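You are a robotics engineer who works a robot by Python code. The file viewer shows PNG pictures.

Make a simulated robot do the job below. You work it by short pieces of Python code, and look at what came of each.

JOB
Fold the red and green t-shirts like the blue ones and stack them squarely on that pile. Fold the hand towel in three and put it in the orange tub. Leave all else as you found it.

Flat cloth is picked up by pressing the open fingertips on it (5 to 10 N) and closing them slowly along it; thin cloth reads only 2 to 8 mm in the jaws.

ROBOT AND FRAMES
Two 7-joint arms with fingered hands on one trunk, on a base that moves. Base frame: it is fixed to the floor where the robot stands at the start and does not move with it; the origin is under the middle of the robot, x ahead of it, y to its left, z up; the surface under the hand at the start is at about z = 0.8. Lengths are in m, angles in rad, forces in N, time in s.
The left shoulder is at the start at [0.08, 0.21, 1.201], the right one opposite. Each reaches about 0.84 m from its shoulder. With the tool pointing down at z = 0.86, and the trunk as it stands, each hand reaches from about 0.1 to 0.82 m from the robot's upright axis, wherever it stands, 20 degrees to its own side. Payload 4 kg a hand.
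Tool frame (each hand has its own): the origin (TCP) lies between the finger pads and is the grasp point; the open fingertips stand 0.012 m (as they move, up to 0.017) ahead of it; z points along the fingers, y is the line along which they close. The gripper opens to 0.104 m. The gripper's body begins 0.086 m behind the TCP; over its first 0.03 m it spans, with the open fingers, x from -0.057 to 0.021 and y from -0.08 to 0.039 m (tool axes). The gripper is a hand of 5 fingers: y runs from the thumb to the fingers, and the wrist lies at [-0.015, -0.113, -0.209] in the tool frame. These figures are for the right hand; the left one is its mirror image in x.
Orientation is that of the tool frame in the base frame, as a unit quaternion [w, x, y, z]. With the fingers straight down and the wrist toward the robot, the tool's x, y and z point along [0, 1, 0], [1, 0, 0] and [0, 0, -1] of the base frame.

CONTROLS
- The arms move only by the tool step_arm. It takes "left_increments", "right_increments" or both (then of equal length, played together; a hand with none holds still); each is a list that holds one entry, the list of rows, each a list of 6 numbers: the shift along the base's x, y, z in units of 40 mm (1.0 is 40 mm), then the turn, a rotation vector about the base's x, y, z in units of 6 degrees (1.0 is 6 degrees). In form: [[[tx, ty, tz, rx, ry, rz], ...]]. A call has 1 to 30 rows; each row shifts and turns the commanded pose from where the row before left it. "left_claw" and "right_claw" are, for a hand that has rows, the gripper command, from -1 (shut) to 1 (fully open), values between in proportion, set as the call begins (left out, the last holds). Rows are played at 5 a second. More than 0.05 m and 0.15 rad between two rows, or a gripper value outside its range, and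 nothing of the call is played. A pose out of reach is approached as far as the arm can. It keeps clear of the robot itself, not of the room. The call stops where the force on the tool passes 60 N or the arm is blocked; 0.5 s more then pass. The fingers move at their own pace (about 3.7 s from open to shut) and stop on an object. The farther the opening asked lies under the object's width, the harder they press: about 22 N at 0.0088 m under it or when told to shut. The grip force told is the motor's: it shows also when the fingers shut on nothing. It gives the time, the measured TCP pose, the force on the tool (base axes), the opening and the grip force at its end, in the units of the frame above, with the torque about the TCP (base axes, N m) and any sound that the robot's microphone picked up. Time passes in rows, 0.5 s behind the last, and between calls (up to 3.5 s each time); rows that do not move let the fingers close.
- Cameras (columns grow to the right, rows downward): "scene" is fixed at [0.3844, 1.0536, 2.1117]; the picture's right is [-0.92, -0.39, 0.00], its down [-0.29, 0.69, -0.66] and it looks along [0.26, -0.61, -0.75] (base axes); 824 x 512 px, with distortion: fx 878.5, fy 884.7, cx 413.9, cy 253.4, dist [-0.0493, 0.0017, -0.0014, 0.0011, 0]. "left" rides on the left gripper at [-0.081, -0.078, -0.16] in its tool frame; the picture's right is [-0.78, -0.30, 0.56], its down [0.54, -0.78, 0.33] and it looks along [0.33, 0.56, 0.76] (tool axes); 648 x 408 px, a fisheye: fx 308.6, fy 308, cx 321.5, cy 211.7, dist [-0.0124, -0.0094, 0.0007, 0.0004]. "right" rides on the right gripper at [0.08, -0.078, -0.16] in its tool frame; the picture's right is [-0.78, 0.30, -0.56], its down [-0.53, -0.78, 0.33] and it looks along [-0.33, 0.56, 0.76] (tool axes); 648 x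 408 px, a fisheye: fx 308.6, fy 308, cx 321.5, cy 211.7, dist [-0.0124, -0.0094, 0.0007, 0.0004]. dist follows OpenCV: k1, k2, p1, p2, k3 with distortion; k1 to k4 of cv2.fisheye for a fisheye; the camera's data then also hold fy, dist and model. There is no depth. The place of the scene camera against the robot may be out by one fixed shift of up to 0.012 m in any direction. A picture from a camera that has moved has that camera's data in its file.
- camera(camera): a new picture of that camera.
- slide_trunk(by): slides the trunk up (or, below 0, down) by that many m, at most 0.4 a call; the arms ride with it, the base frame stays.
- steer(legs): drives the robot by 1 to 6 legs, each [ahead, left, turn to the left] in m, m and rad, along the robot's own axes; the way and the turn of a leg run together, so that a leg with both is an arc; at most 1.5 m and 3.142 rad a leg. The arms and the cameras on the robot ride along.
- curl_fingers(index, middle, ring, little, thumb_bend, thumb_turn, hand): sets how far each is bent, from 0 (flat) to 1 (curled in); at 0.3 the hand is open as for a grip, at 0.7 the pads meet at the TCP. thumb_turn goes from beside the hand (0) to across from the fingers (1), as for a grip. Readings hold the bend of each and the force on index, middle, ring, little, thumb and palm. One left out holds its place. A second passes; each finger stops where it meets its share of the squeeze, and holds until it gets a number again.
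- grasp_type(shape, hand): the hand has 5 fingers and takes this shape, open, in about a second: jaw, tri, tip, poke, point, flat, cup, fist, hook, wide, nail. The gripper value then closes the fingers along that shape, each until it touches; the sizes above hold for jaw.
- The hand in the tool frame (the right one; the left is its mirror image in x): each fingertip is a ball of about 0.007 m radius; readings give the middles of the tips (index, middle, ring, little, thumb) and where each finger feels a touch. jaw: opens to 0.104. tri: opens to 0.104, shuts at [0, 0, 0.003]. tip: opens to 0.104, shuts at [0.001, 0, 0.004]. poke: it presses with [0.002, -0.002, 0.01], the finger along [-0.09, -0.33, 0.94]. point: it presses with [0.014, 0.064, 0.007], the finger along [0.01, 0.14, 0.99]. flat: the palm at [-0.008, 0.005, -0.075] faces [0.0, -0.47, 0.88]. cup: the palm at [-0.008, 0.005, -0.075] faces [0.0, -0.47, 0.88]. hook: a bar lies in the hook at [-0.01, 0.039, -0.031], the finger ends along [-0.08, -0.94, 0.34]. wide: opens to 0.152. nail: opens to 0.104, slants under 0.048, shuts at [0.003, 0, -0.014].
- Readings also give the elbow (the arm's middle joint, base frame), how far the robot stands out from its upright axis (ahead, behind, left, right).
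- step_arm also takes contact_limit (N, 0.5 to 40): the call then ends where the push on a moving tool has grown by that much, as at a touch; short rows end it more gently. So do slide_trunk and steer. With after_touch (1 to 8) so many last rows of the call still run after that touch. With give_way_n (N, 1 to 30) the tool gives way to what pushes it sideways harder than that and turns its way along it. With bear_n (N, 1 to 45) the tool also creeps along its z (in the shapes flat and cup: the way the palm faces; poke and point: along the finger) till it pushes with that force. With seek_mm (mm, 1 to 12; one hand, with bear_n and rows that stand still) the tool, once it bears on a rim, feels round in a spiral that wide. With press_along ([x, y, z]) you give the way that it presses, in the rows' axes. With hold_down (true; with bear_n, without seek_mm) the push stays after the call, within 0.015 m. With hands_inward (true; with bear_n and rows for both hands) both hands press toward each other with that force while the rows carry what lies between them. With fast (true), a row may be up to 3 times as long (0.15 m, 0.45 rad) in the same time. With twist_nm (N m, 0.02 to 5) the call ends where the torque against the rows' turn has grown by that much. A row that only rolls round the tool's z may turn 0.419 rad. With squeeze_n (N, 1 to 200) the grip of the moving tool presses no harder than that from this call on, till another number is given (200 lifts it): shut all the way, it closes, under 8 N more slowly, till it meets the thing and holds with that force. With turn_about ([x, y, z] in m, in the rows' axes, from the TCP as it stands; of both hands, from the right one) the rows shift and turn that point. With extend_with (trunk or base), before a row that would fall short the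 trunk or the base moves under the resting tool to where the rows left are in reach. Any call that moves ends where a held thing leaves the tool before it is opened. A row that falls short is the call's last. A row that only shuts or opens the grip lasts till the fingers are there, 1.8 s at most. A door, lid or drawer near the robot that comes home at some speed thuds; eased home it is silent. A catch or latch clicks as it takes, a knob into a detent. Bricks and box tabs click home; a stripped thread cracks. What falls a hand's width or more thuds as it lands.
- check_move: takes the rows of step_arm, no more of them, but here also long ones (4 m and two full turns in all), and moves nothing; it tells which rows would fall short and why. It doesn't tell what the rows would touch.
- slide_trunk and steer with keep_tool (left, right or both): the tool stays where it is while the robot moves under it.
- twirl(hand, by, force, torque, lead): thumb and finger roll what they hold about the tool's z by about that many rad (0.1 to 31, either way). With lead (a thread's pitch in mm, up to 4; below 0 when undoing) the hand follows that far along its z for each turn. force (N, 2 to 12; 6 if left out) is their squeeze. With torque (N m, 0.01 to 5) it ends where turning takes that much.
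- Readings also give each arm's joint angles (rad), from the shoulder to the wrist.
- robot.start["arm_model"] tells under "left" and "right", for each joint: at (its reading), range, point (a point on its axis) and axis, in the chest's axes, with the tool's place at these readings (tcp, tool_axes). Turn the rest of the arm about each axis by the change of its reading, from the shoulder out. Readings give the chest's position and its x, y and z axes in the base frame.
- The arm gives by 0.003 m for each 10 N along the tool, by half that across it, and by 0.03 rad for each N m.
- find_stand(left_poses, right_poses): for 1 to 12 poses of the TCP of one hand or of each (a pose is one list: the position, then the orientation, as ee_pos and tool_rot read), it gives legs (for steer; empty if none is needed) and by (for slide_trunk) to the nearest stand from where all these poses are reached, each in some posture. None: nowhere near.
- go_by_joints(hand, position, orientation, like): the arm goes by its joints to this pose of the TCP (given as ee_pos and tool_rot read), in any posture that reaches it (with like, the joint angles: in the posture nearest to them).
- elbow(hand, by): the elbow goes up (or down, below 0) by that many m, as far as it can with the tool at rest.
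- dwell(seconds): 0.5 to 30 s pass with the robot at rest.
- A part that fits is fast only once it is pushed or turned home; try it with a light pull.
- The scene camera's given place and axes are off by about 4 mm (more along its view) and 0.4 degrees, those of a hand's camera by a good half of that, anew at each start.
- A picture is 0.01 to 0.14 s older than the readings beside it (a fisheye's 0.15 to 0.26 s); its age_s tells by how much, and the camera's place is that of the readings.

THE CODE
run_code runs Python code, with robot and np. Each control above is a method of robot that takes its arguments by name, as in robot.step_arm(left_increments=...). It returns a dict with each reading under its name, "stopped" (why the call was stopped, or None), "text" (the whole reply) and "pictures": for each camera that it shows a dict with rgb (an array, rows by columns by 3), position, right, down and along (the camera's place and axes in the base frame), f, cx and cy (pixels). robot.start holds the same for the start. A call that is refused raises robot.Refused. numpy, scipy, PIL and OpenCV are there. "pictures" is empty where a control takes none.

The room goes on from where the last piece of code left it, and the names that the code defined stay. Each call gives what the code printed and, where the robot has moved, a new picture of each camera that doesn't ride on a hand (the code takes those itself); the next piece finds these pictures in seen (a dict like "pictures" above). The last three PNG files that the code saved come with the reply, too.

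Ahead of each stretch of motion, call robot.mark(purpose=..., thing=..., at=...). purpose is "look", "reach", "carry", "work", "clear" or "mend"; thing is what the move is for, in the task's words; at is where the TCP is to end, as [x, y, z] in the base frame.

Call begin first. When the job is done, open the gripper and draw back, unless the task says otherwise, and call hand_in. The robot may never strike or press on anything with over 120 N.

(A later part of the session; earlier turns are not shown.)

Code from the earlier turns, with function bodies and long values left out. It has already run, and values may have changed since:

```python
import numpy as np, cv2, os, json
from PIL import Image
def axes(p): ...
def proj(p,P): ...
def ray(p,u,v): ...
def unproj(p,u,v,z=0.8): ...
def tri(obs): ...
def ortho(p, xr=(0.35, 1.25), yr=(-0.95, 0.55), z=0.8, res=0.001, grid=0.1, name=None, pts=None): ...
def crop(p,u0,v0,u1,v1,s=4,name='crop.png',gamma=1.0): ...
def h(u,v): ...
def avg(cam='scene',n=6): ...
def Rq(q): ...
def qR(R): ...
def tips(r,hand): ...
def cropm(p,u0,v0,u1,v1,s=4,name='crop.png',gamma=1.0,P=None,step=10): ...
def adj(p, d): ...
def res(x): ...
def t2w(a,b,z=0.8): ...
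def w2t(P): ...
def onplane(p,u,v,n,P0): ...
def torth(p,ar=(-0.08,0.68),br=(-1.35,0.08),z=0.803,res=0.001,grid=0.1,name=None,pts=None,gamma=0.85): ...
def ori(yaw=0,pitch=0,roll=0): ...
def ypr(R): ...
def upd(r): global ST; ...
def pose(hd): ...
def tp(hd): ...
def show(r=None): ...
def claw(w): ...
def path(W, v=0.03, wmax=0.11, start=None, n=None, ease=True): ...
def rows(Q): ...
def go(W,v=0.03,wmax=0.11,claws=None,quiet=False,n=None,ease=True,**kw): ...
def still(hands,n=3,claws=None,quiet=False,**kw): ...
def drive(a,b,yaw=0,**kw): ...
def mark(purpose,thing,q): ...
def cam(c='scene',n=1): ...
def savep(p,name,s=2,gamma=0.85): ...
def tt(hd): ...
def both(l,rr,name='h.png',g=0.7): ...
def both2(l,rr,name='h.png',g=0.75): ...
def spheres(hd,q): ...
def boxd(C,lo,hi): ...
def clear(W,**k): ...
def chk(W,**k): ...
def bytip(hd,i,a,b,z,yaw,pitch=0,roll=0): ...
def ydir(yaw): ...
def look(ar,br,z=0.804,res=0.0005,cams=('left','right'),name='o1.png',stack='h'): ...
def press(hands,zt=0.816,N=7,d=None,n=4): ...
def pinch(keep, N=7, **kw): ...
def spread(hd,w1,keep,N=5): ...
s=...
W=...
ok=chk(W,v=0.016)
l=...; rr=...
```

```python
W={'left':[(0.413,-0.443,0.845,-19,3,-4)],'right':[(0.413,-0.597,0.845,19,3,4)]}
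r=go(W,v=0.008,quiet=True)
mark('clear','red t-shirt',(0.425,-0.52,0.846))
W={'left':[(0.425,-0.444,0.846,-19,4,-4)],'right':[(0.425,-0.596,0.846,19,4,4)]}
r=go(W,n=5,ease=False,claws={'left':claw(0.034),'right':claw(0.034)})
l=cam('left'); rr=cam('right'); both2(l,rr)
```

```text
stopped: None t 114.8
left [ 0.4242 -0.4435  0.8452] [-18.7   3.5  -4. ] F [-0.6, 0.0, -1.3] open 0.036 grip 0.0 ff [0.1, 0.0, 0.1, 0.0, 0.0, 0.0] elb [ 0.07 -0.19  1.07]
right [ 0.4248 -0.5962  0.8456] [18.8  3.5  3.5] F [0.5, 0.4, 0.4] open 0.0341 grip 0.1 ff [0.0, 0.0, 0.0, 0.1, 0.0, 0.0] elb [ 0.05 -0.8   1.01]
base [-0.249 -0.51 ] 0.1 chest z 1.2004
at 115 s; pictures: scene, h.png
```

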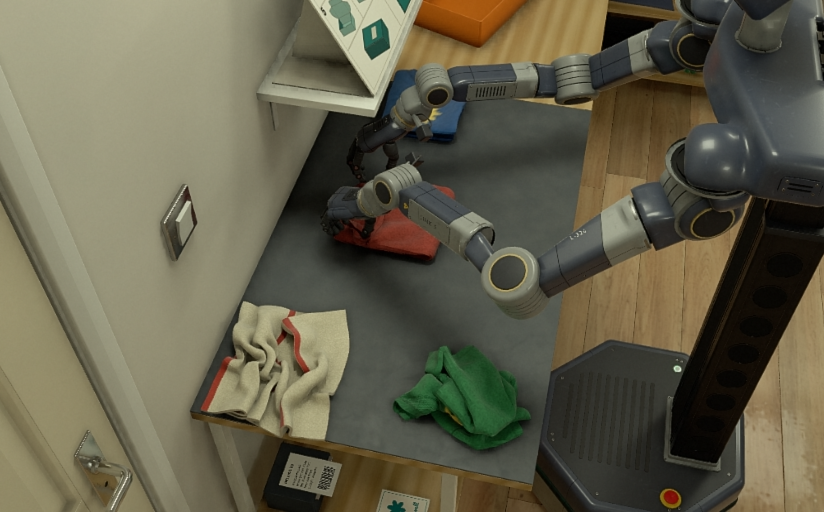

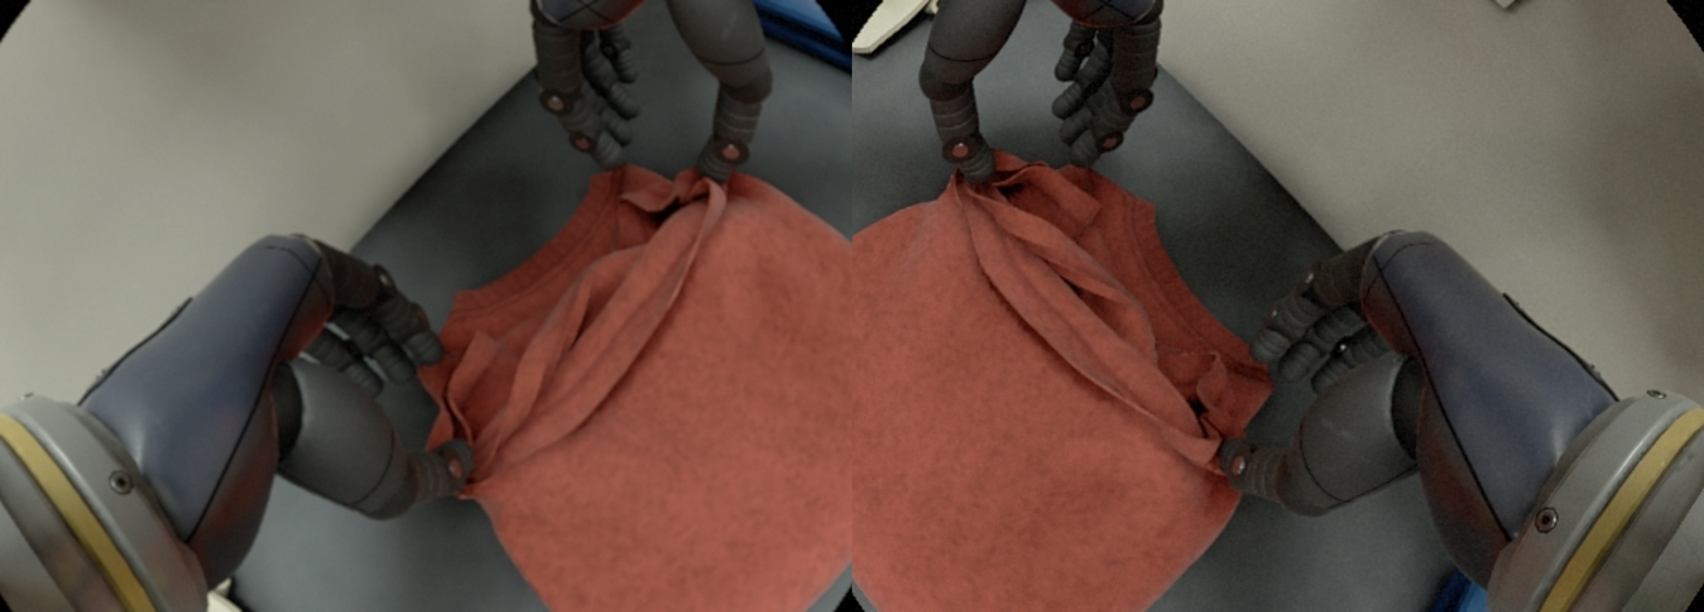

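```python
print(tt('left').round(3)[[0,4]],tt('right').round(3)[[0,4]])
W={'left':[bytip('left',4,0.415,-0.444,0.836,-22,10,-4),bytip('left',4,0.455,-0.448,0.835,-22,14,-4)],'right':[bytip('right',4,0.415,-0.596,0.836,22,10,4),bytip('right',4,0.455,-0.592,0.835,22,14,4)]}
ok=chk(W,v=0.012)
mark('work','red t-shirt',W['right'][-1])
if ok:
    r=go(W,v=0.012)
    l=cam('left'); rr=cam('right'); both2(l,rr)
```

```text
[[ 0.446 -0.457  0.843]
 [ 0.401 -0.436  0.841]] [[ 0.445 -0.582  0.843]
 [ 0.401 -0.604  0.84 ]]
clear {'left': {'shelf': np.float64(0.066), 'wall': np.float64(0.061), 'table': np.float64(0.066)}, 'right': {'shelf': np.float64(0.016), 'wall': np.float64(0.061), 'table': np.float64(0.067)}, 'hands': np.float64(0.019)}
6 rows: every row is in reach
stopped: None t 116.8
left [ 0.4768 -0.4569  0.8443] [-22.   14.1  -3.8] F [0.2, -0.8, -1.8] open 0.036 grip 0.1 ff [0.0, 0.0, 0.0, 0.0, 0.0, 0.0] elb [ 0.08 -0.21  1.06]
right [ 0.4775 -0.5836  0.8457] [22.  14.2  4.1] F [-1.5, 1.1, 0.2] open 0.0341 grip 0.0 ff [0.0, 0.1, 0.1, 0.1, 0.0, 0.0] elb [ 0.06 -0.78  1.01]
base [-0.249 -0.51 ] 0.1 chest z 1.2012
at 117 s; pictures: scene, h.png
```

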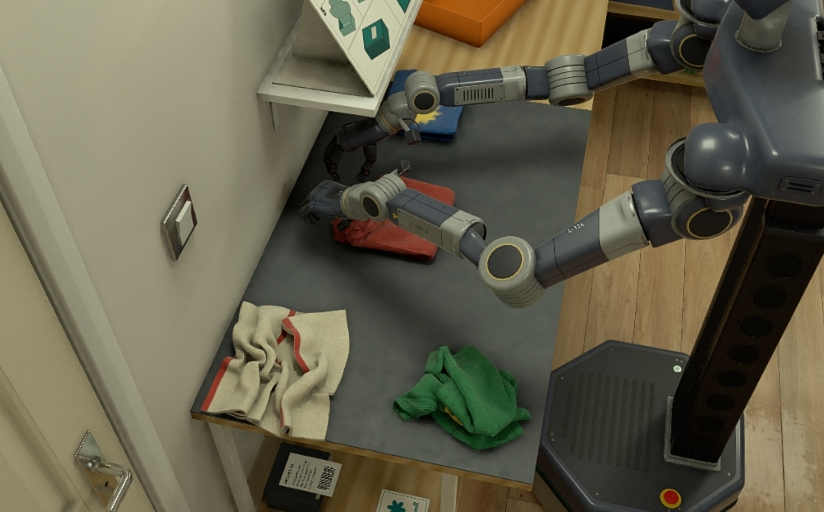

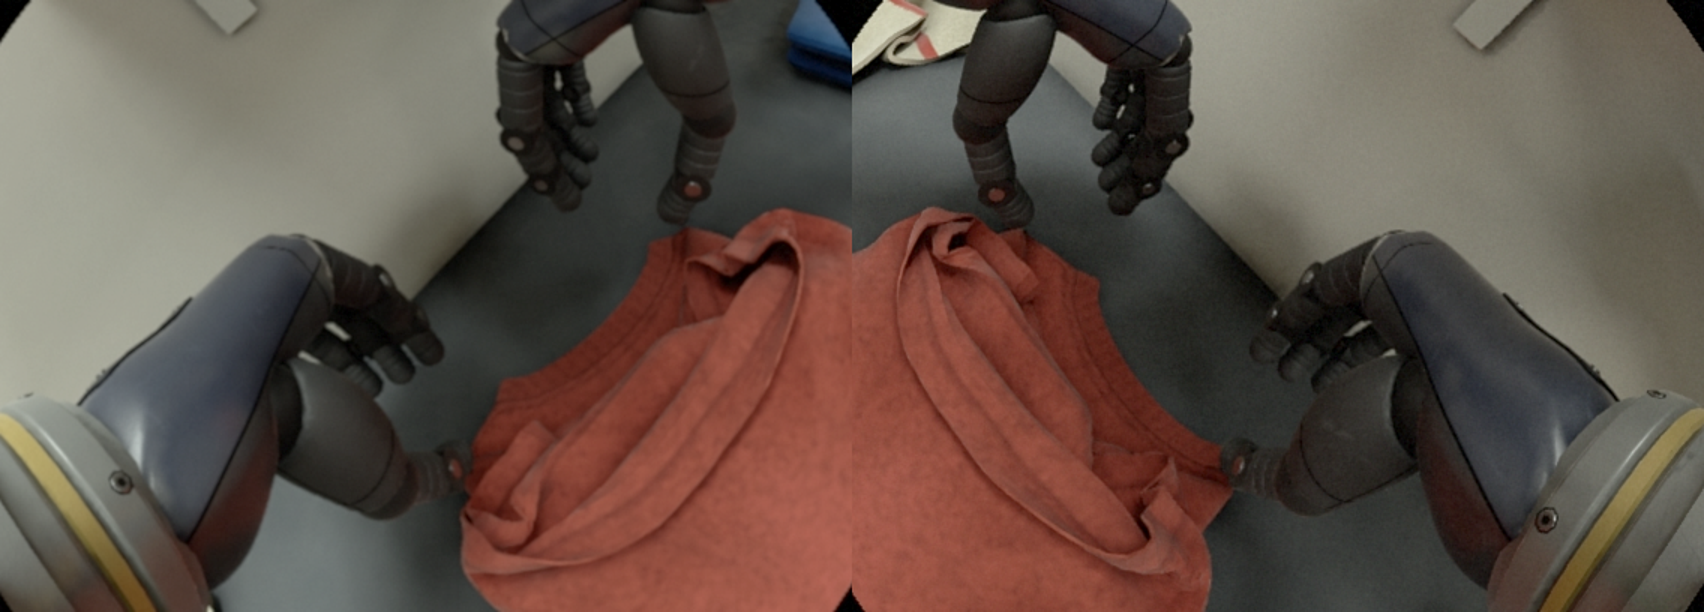

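```python
def stereo(l,rr,ar,br,zs=np.arange(0.798,0.87,0.002),res=0.001,win=15,name='d.png',vmin=0.8,vmax=0.86):
    def g(p,z):
        im=torth(p,ar=ar,br=br,z=z,res=res,grid=0,gamma=1).astype(np.float32); v=(im.sum(2)>6)
        x=im.mean(2); x=cv2.GaussianBlur(x,(0,0),0.7)-cv2.GaussianBlur(x,(0,0),4); return x,v
    best=None; SC=[]
    for z in zs:
        A,va=g(l,z); B,vb=g(rr,z); f=lambda x:cv2.GaussianBlur(x,(0,0),win/3)
        n=f(A*B)/np.sqrt(f(A*A)*f(B*B)+1e-3); n[~(va&vb)]=-1; SC.append(n)
    SC=np.array(SC); Z=zs[SC.argmax(0)]; C=SC.max(0)
    im=cv2.applyColorMap(np.clip((Z-vmin)/(vmax-vmin)*255,0,255).astype(np.uint8),cv2.COLORMAP_TURBO)[...,::-1].copy(); im[C<0.35]=0
    if name: Image.fromarray(im).resize((im.shape[1]*3,im.shape[0]*3),Image.NEAREST).save(name)
    return Z,C
l=cam('left',4); rr=cam('right',4)
AR=(0.30,0.50); BR=(-0.64,-0.40)
Z,C=stereo(l,rr,AR,BR)
for b_ in (-0.47,-0.52,-0.57):
    c_=int((BR[1]-b_)/0.001); print(b_,[(round(a_,3),round(float(Z[int((AR[1]-a_)/0.001),c_]),3)) for a_ in np.arange(0.34,0.47,0.01)])
look(AR,BR,z=0.83,res=0.0004)
```

```text
-0.47 [(np.float64(0.34), 0.798), (np.float64(0.35), 0.802), (np.float64(0.36), 0.856), (np.float64(0.37), 0.83), (np.float64(0.38), 0.828), (np.float64(0.39), 0.828), (np.float64(0.4), 0.828), (np.float64(0.41), 0.82), (np.float64(0.42), 0.83), (np.float64(0.43), 0.83), (np.float64(0.44), 0.826), (np.float64(0.45), 0.824), (np.float64(0.46), 0.812)]
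-0.52 [(np.float64(0.34), 0.818), (np.float64(0.35), 0.818), (np.float64(0.36), 0.818), (np.float64(0.37), 0.818), (np.float64(0.38), 0.832), (np.float64(0.39), 0.834), (np.float64(0.4), 0.834), (np.float64(0.41), 0.828), (np.float64(0.42), 0.798), (np.float64(0.43), 0.818), (np.float64(0.44), 0.806), (np.float64(0.45), 0.806), (np.float64(0.46), 0.804)]
-0.57 [(np.float64(0.34), 0.798), (np.float64(0.35), 0.82), (np.float64(0.36), 0.8), (np.float64(0.37), 0.848), (np.float64(0.38), 0.85), (np.float64(0.39), 0.844), (np.float64(0.4), 0.838), (np.float64(0.41), 0.816), (np.float64(0.42), 0.816), (np.float64(0.43), 0.832), (np.float64(0.44), 0.83), (np.float64(0.45), 0.862), (np.float64(0.46), 0.806)]
at 117 s; pictures: d.png, o1.png
```

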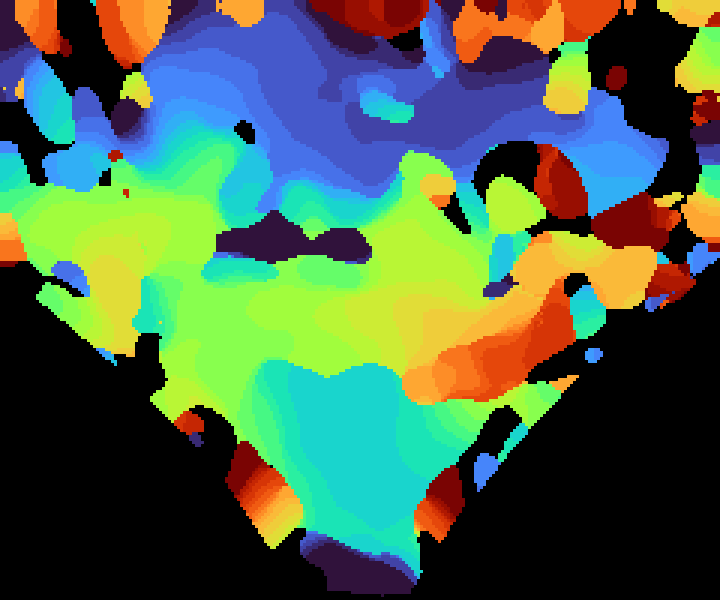

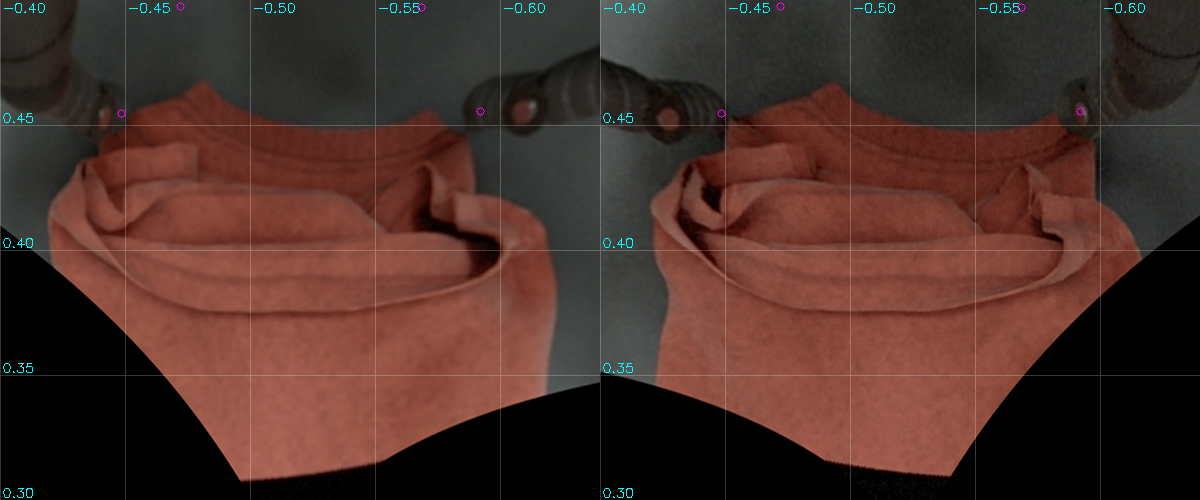

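```python
W={'left':[(0.45,-0.44,0.875,-24,16,-4),(0.33,-0.37,0.90,-30,14,-4),(0.27,-0.345,0.905,-35,12,-3),(0.25,-0.34,0.905,-36,12,-3)],
   'right':[(0.455,-0.575,0.878,20,22,3),bytip('right',4,0.37,-0.545,0.868,14,22,0),bytip('right',4,0.345,-0.535,0.845,12,24,0),bytip('right',4,0.352,-0.533,0.829,12,26,0)]}
ok=chk(W,v=0.025)
mark('mend','red t-shirt',W['right'][-1])
if ok:
    r=go(W,v=0.025,quiet=True)
    W={'right':[bytip('right',4,0.38,-0.533,0.829,12,26,0),bytip('right',4,0.41,-0.533,0.833,12,26,0),bytip('right',4,0.45,-0.533,0.833,12,26,0)]}
    if chk(W,v=0.012): r=go(W,v=0.012)
    l=cam('left'); rr=cam('right'); both2(l,rr)
```

```text
clear {'left': {'shelf': np.float64(0.074), 'wall': np.float64(0.061), 'table': np.float64(0.07)}, 'right': {'shelf': np.float64(0.021), 'wall': np.float64(0.061), 'table': np.float64(0.056)}, 'hands': np.float64(0.028)}
13 rows: every row is in reach
clear {'right': {'shelf': np.float64(0.08), 'wall': np.float64(0.083), 'table': np.float64(0.056)}}
10 rows: every row is in reach
stopped: None t 123.1
left [ 0.2502 -0.3402  0.905 ] [-36.   12.3  -3.2] F [1.0, -0.5, -0.3] open 0.036 grip 0.0 ff [0.0, 0.0, 0.1, 0.1, 0.1, 0.0] elb [-0.1  -0.05  1.05]
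right [ 0.4716 -0.5291  0.8484] [11.8 26.   0.2] F [-1.9, -0.9, -1.3] open 0.0341 grip 0.1 ff [0.0, 0.0, 0.0, 0.1, 0.0, 0.0] elb [ 0.03 -0.75  0.98]
base [-0.249 -0.51 ] 0.1 chest z 1.2007
at 123 s; pictures: scene, h.png
```

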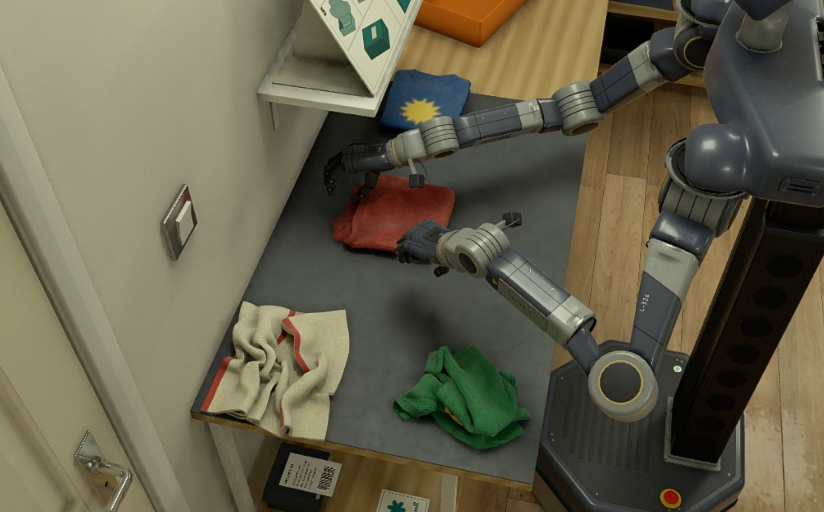

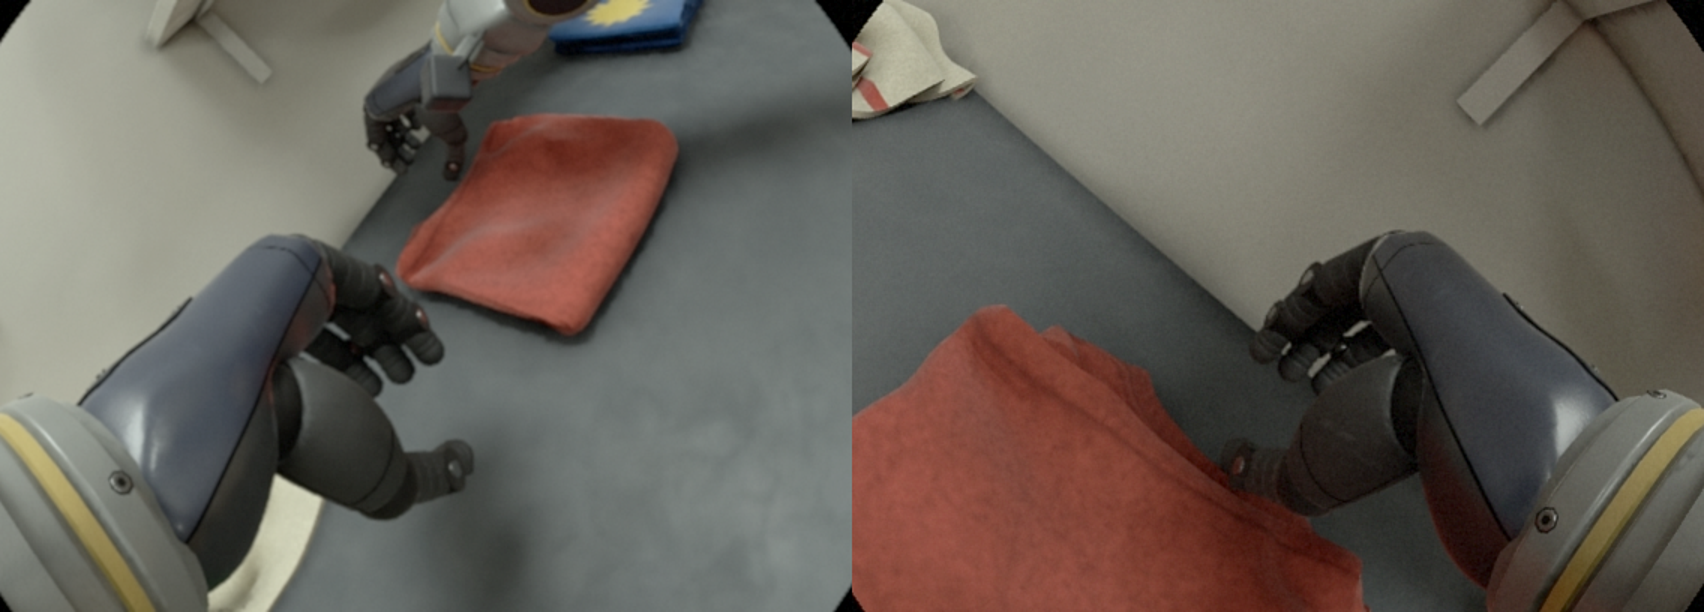

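```python
look((0.18,0.54),(-0.70,-0.36),z=0.815,res=0.0006,cams=('left','right','scene'))
s=cam(n=3); cropm(s,320,160,470,270,8,'c1.png',0.7,step=10)
l=cam('left',3); cropm(l,290,50,520,250,5,'c2.png',0.7,step=10)
```

```text
at 123 s; pictures: o1.png, c1.png, c2.png
```

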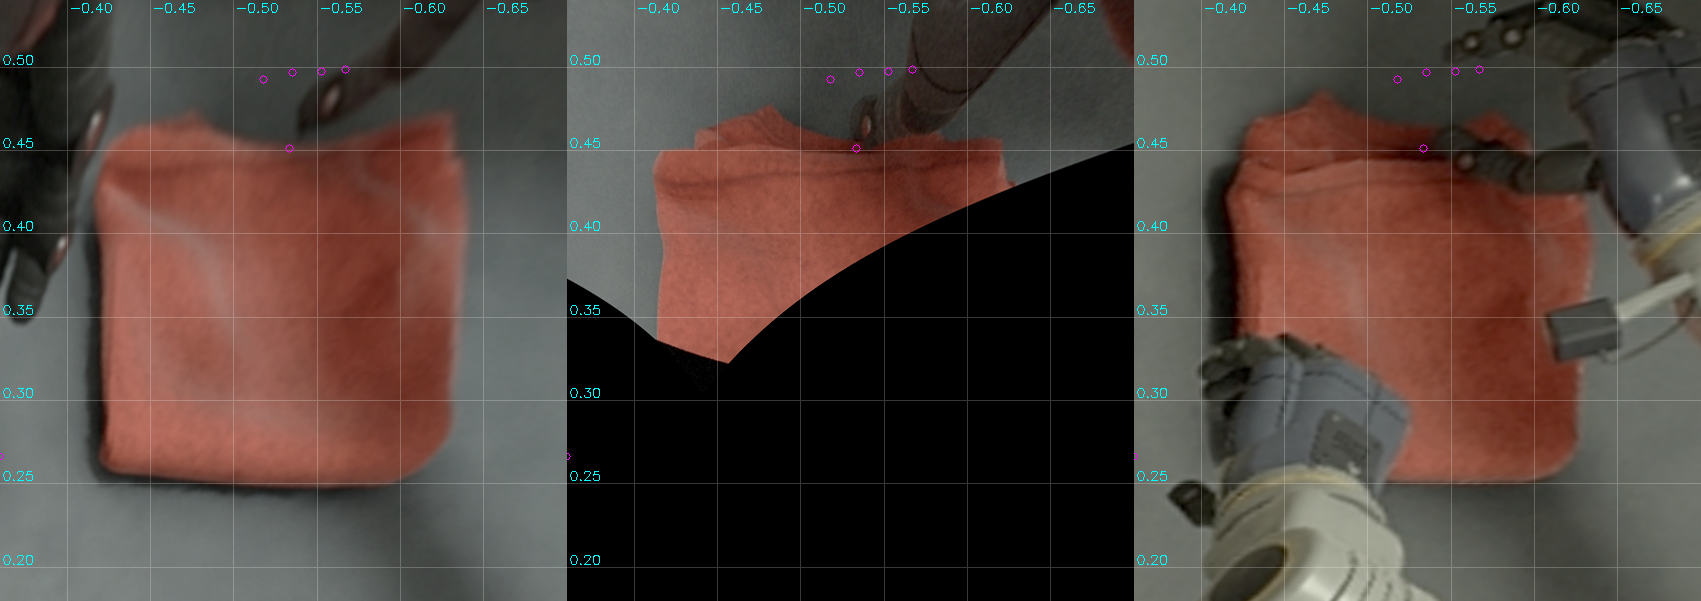

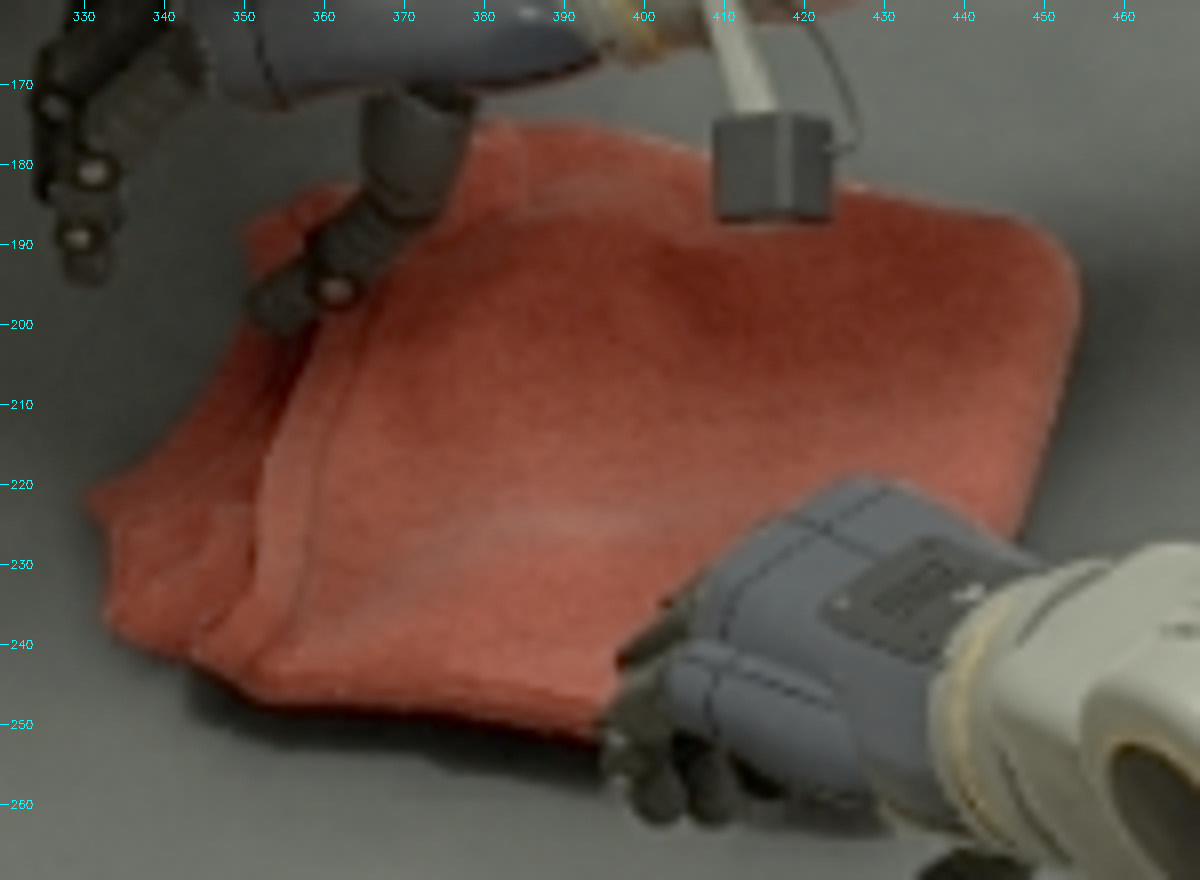

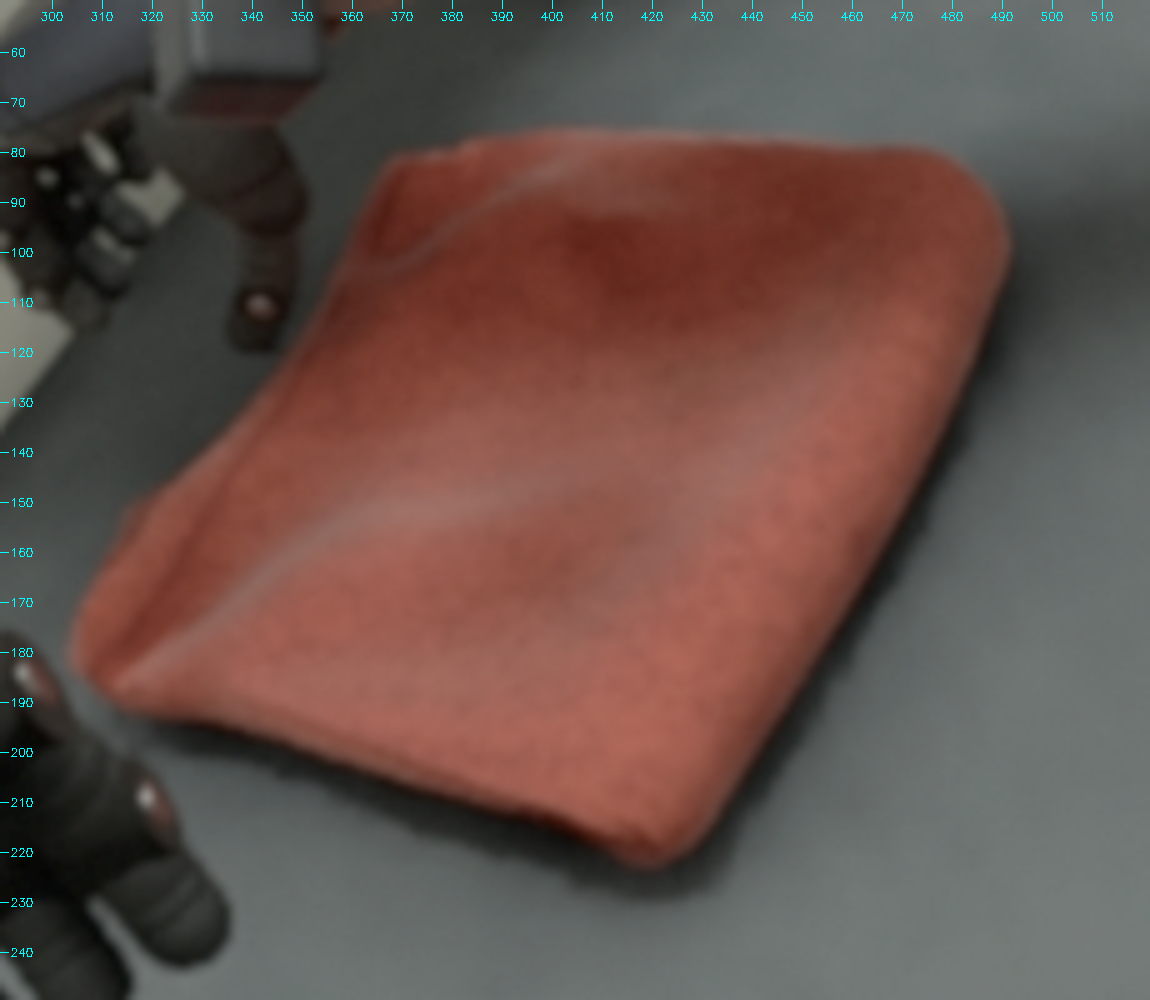

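```python
W={'right':[(0.445,-0.527,0.878,10,26,0),(0.33,-0.52,0.885,2,14,0),(0.268,-0.516,0.865,-2,7,0),(0.266,-0.516,0.848,-2,6,0)]}
ok=chk(W,v=0.03)
mark('reach','red t-shirt',(0.266,-0.516,0.816))
if ok:
    r=go(W,v=0.03)
    look((0.18,0.54),(-0.70,-0.36),z=0.818,res=0.0006,cams=('left','right','scene'))
    l=cam('left'); rr=cam('right'); both2(l,rr)
```

```text
clear {'right': {'shelf': np.float64(0.075), 'wall': np.float64(0.082), 'table': np.float64(0.06)}}
10 rows: every row is in reach
stopped: None t 125.5
left [ 0.2502 -0.3402  0.905 ] [-36.   12.3  -3.2] F [1.9, -1.0, -0.4] open 0.036 grip 0.0 ff [0.0, 0.0, 0.0, 0.0, 0.1, 0.1] elb [-0.1  -0.05  1.05]
right [ 0.2656 -0.5155  0.8471] [-1.4  6.1 -0. ] F [0.2, 1.6, 0.3] open 0.0341 grip 0.1 ff [0.0, 0.0, 0.0, 0.0, 0.1, 0.0] elb [-0.05 -0.74  0.93]
base [-0.249 -0.51 ] 0.1 chest z 1.2005
at 126 s; pictures: scene, o1.png, h.png
```

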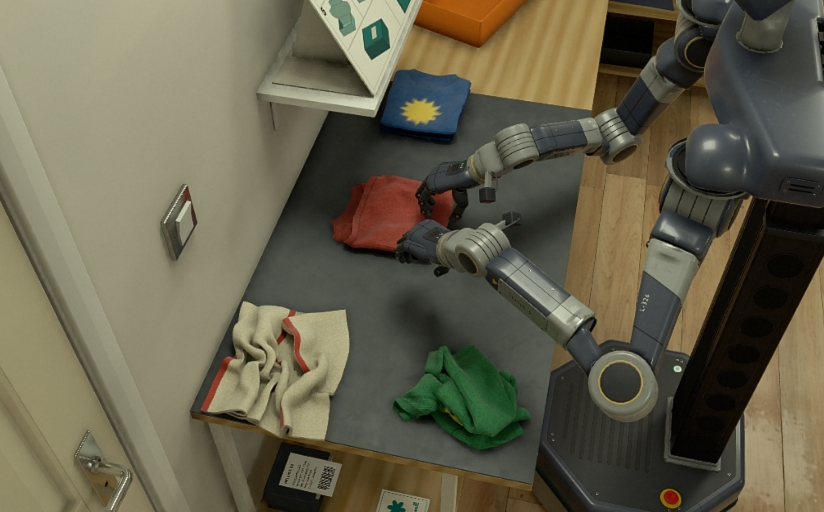

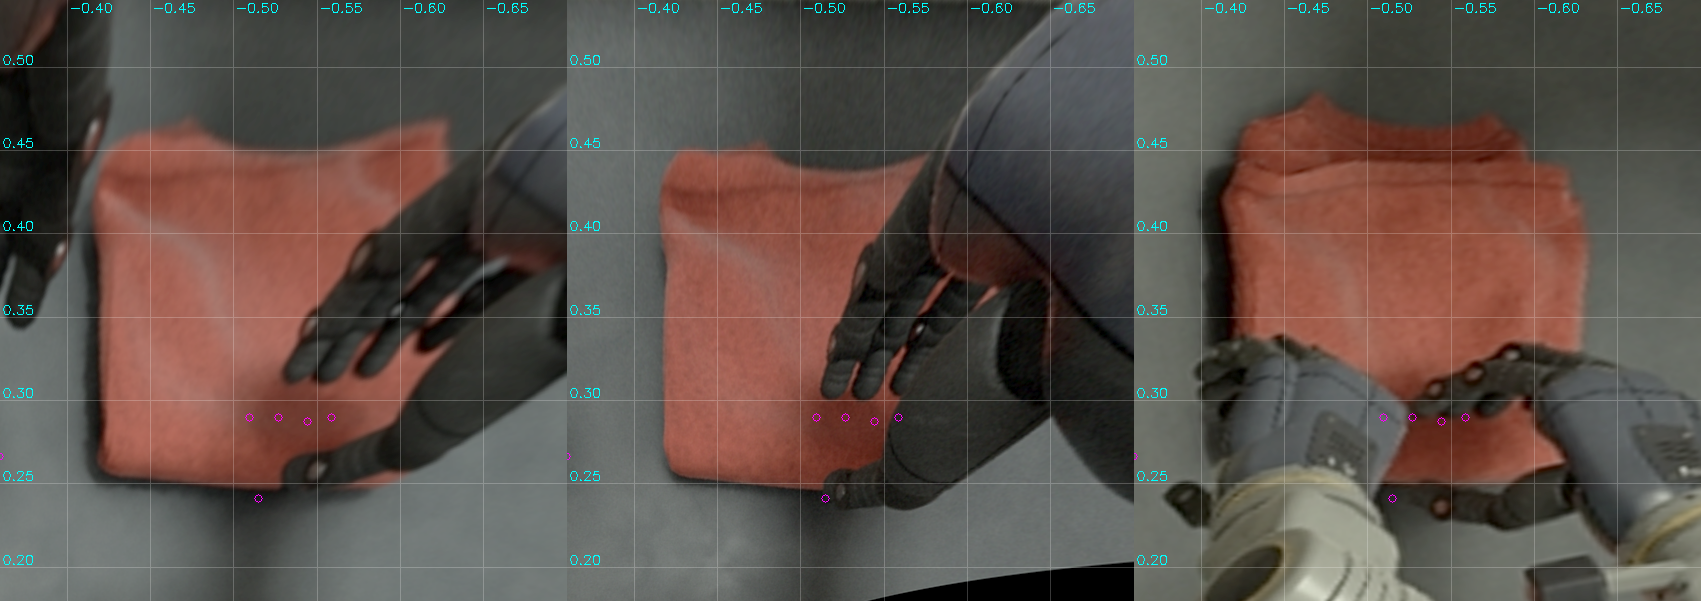

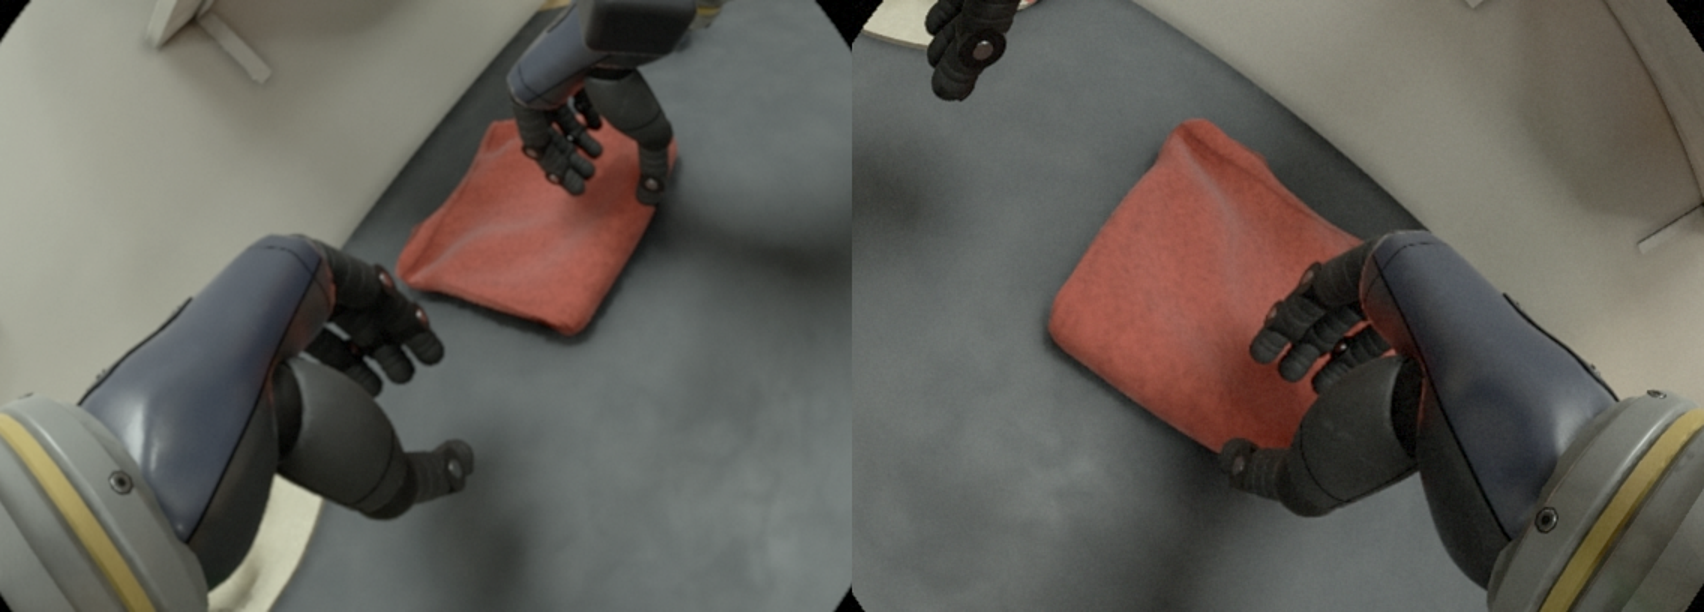

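```python
r=press(('right',),zt=0.819,N=6,d={'right':(-0.003,0.002)}); show(r); print(tt('right').round(3))
r=pinch({'right':1},N=6)
l=cam('left'); rr=cam('right'); both2(l,rr)
cropm(l,340,60,560,260,5,'c2.png',0.7,step=0)
```

```text
stopped: None t 127.2
left [ 0.2499 -0.3401  0.9051] [-36.   12.3  -3.2] F [1.1, -0.4, -0.5] open 0.036 grip 0.0 ff [0.0, 0.0, 0.1, 0.0, 0.1, 0.1] elb [-0.1  -0.05  1.05]
right [ 0.2633 -0.5138  0.8151] [-1.4  6.3  0. ] F [-2.0, -0.6, 5.4] open 0.0329 grip 0.0 ff [0.0, 0.0, 0.0, 0.1, 1.8, 0.1] elb [-0.07 -0.74  0.92]
base [-0.249 -0.51 ] 0.1 chest z 1.2004
[[ 0.287 -0.509  0.814]
 [ 0.287 -0.525  0.814]
 [ 0.285 -0.542  0.818]
 [ 0.288 -0.557  0.83 ]
 [ 0.239 -0.513  0.808]]
stopped: None t 129.5
left [ 0.2499 -0.3401  0.905 ] [-36.   12.3  -3.2] F [1.1, -0.3, -0.3] open 0.036 grip 0.1 ff [0.0, 0.0, 0.0, 0.0, 0.1, 0.1] elb [-0.1  -0.05  1.05]
right [ 0.2803 -0.5138  0.816 ] [-1.4  6.5  0. ] F [-1.3, -0.6, 5.3] open 0.0 grip 22.2 ff [0.0, 0.0, 0.0, 0.1, 0.0, 0.0] elb [-0.05 -0.74  0.92]
base [-0.249 -0.51 ] 0.1 chest z 1.2005
at 130 s; pictures: scene, h.png, c2.png
```

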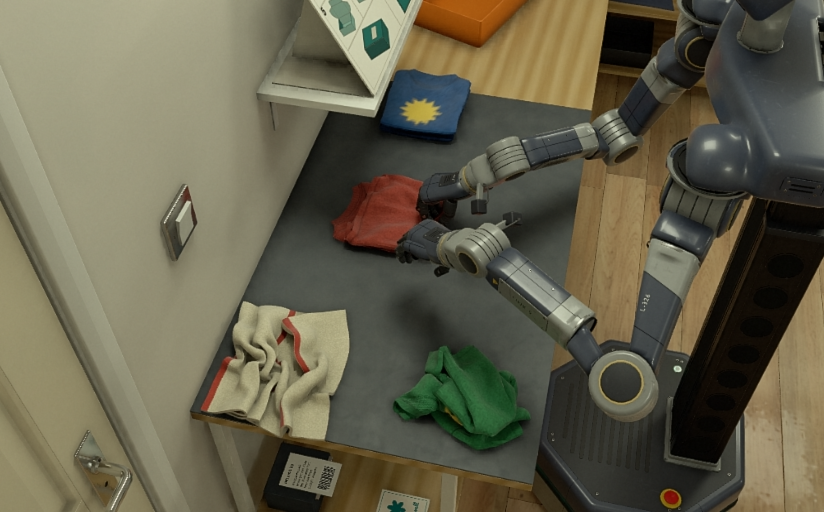

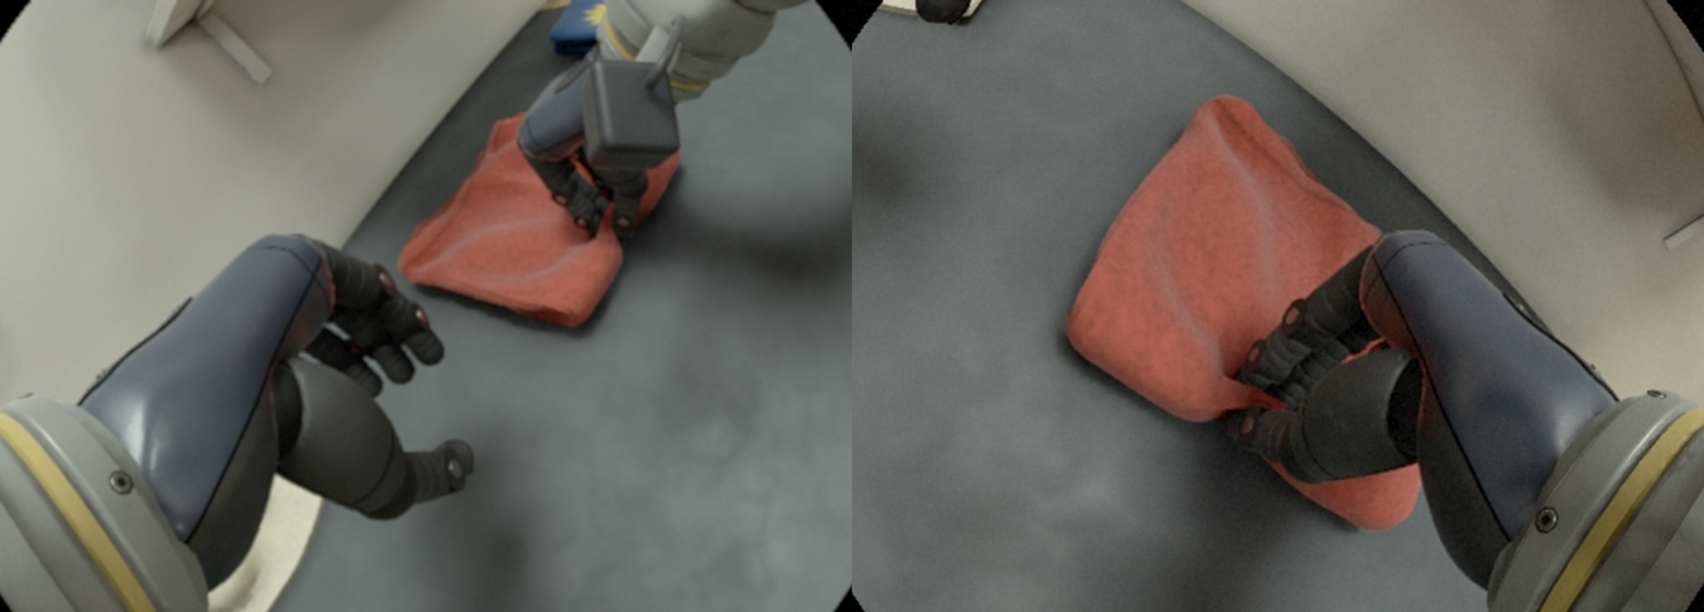

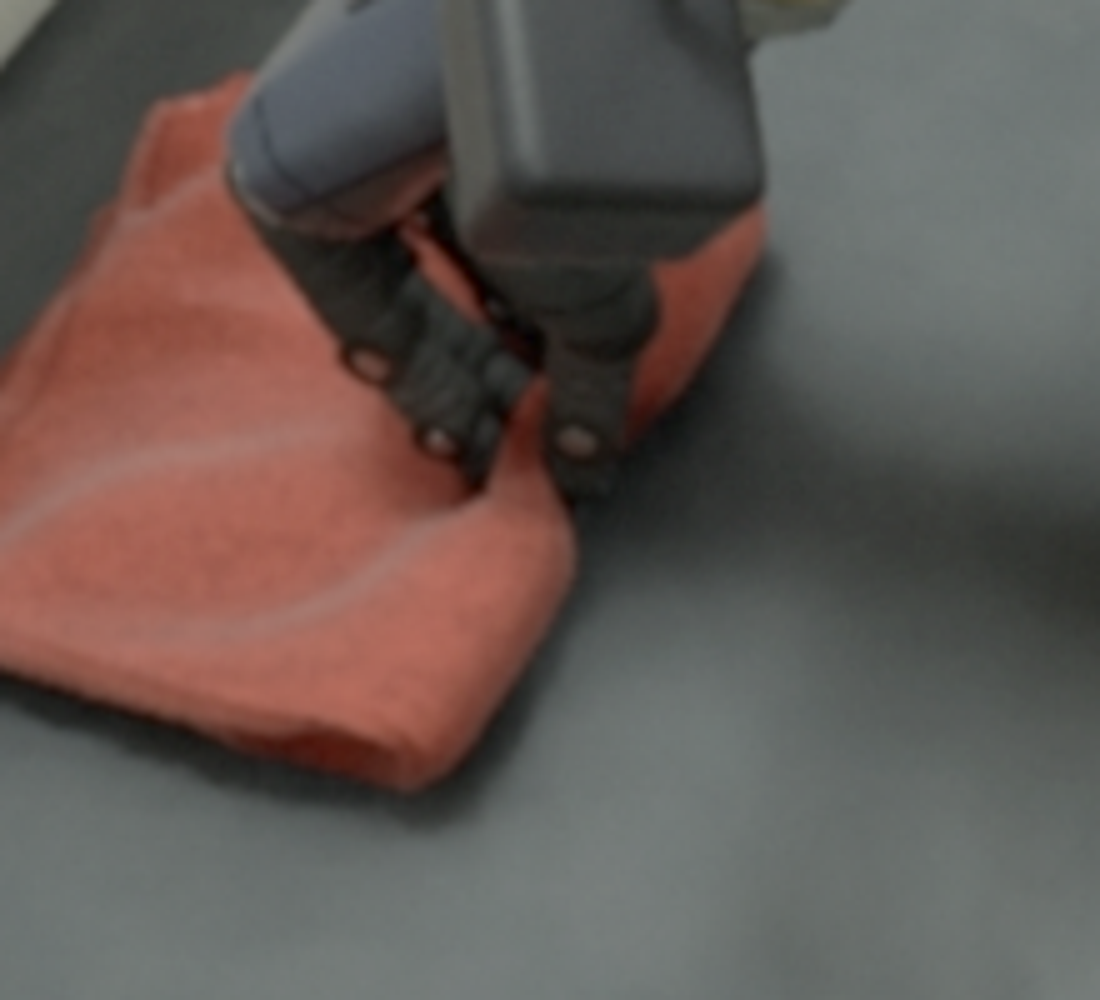

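```python
W={'right':[(0.283,-0.514,0.88,-1,6,0),(0.275,-0.52,0.97,0,6,0),(0.245,-0.545,1.045,8,10,0)],
   'left':[(0.23,-0.325,0.92,-37,12,-2),(0.19,-0.30,0.945,-40,13,-1),(0.16,-0.285,0.965,-42,15,0)]}
ok=chk(W,v=0.022)
mark('carry','red t-shirt',(0.38,-0.78,0.86))
if ok:
    r=go(W,v=0.022)
    l=cam('left'); rr=cam('right'); both2(l,rr)
    s=cam(n=2); cropm(s,340,60,560,260,5,'c1.png',0.7,step=0)
```

```text
clear {'right': {'shelf': np.float64(0.058), 'wall': np.float64(0.253), 'table': np.float64(0.04)}, 'left': {'shelf': np.float64(0.183), 'wall': np.float64(0.287), 'table': np.float64(0.131)}, 'hands': np.float64(0.065)}
13 rows: every row is in reach
stopped: None t 133.0
left [ 0.1605 -0.2852  0.9652] [-42.1  14.7   0. ] F [-0.1, -0.9, -0.1] open 0.036 grip 0.1 ff [0.1, 0.0, 0.0, 0.0, 0.0, 0.0] elb [-0.21 -0.03  1.08]
right [ 0.2447 -0.5456  1.0413] [ 7.4  9.3 -0. ] F [-0.5, 0.5, -0.1] open 0.0 grip 22.5 ff [0.0, 0.0, 0.0, 0.0, 0.0, 0.0] elb [ 0.04 -0.74  0.98]
base [-0.249 -0.51 ] 0.1 chest z 1.2007
at 136 s; pictures: scene, h.png, c1.png
```

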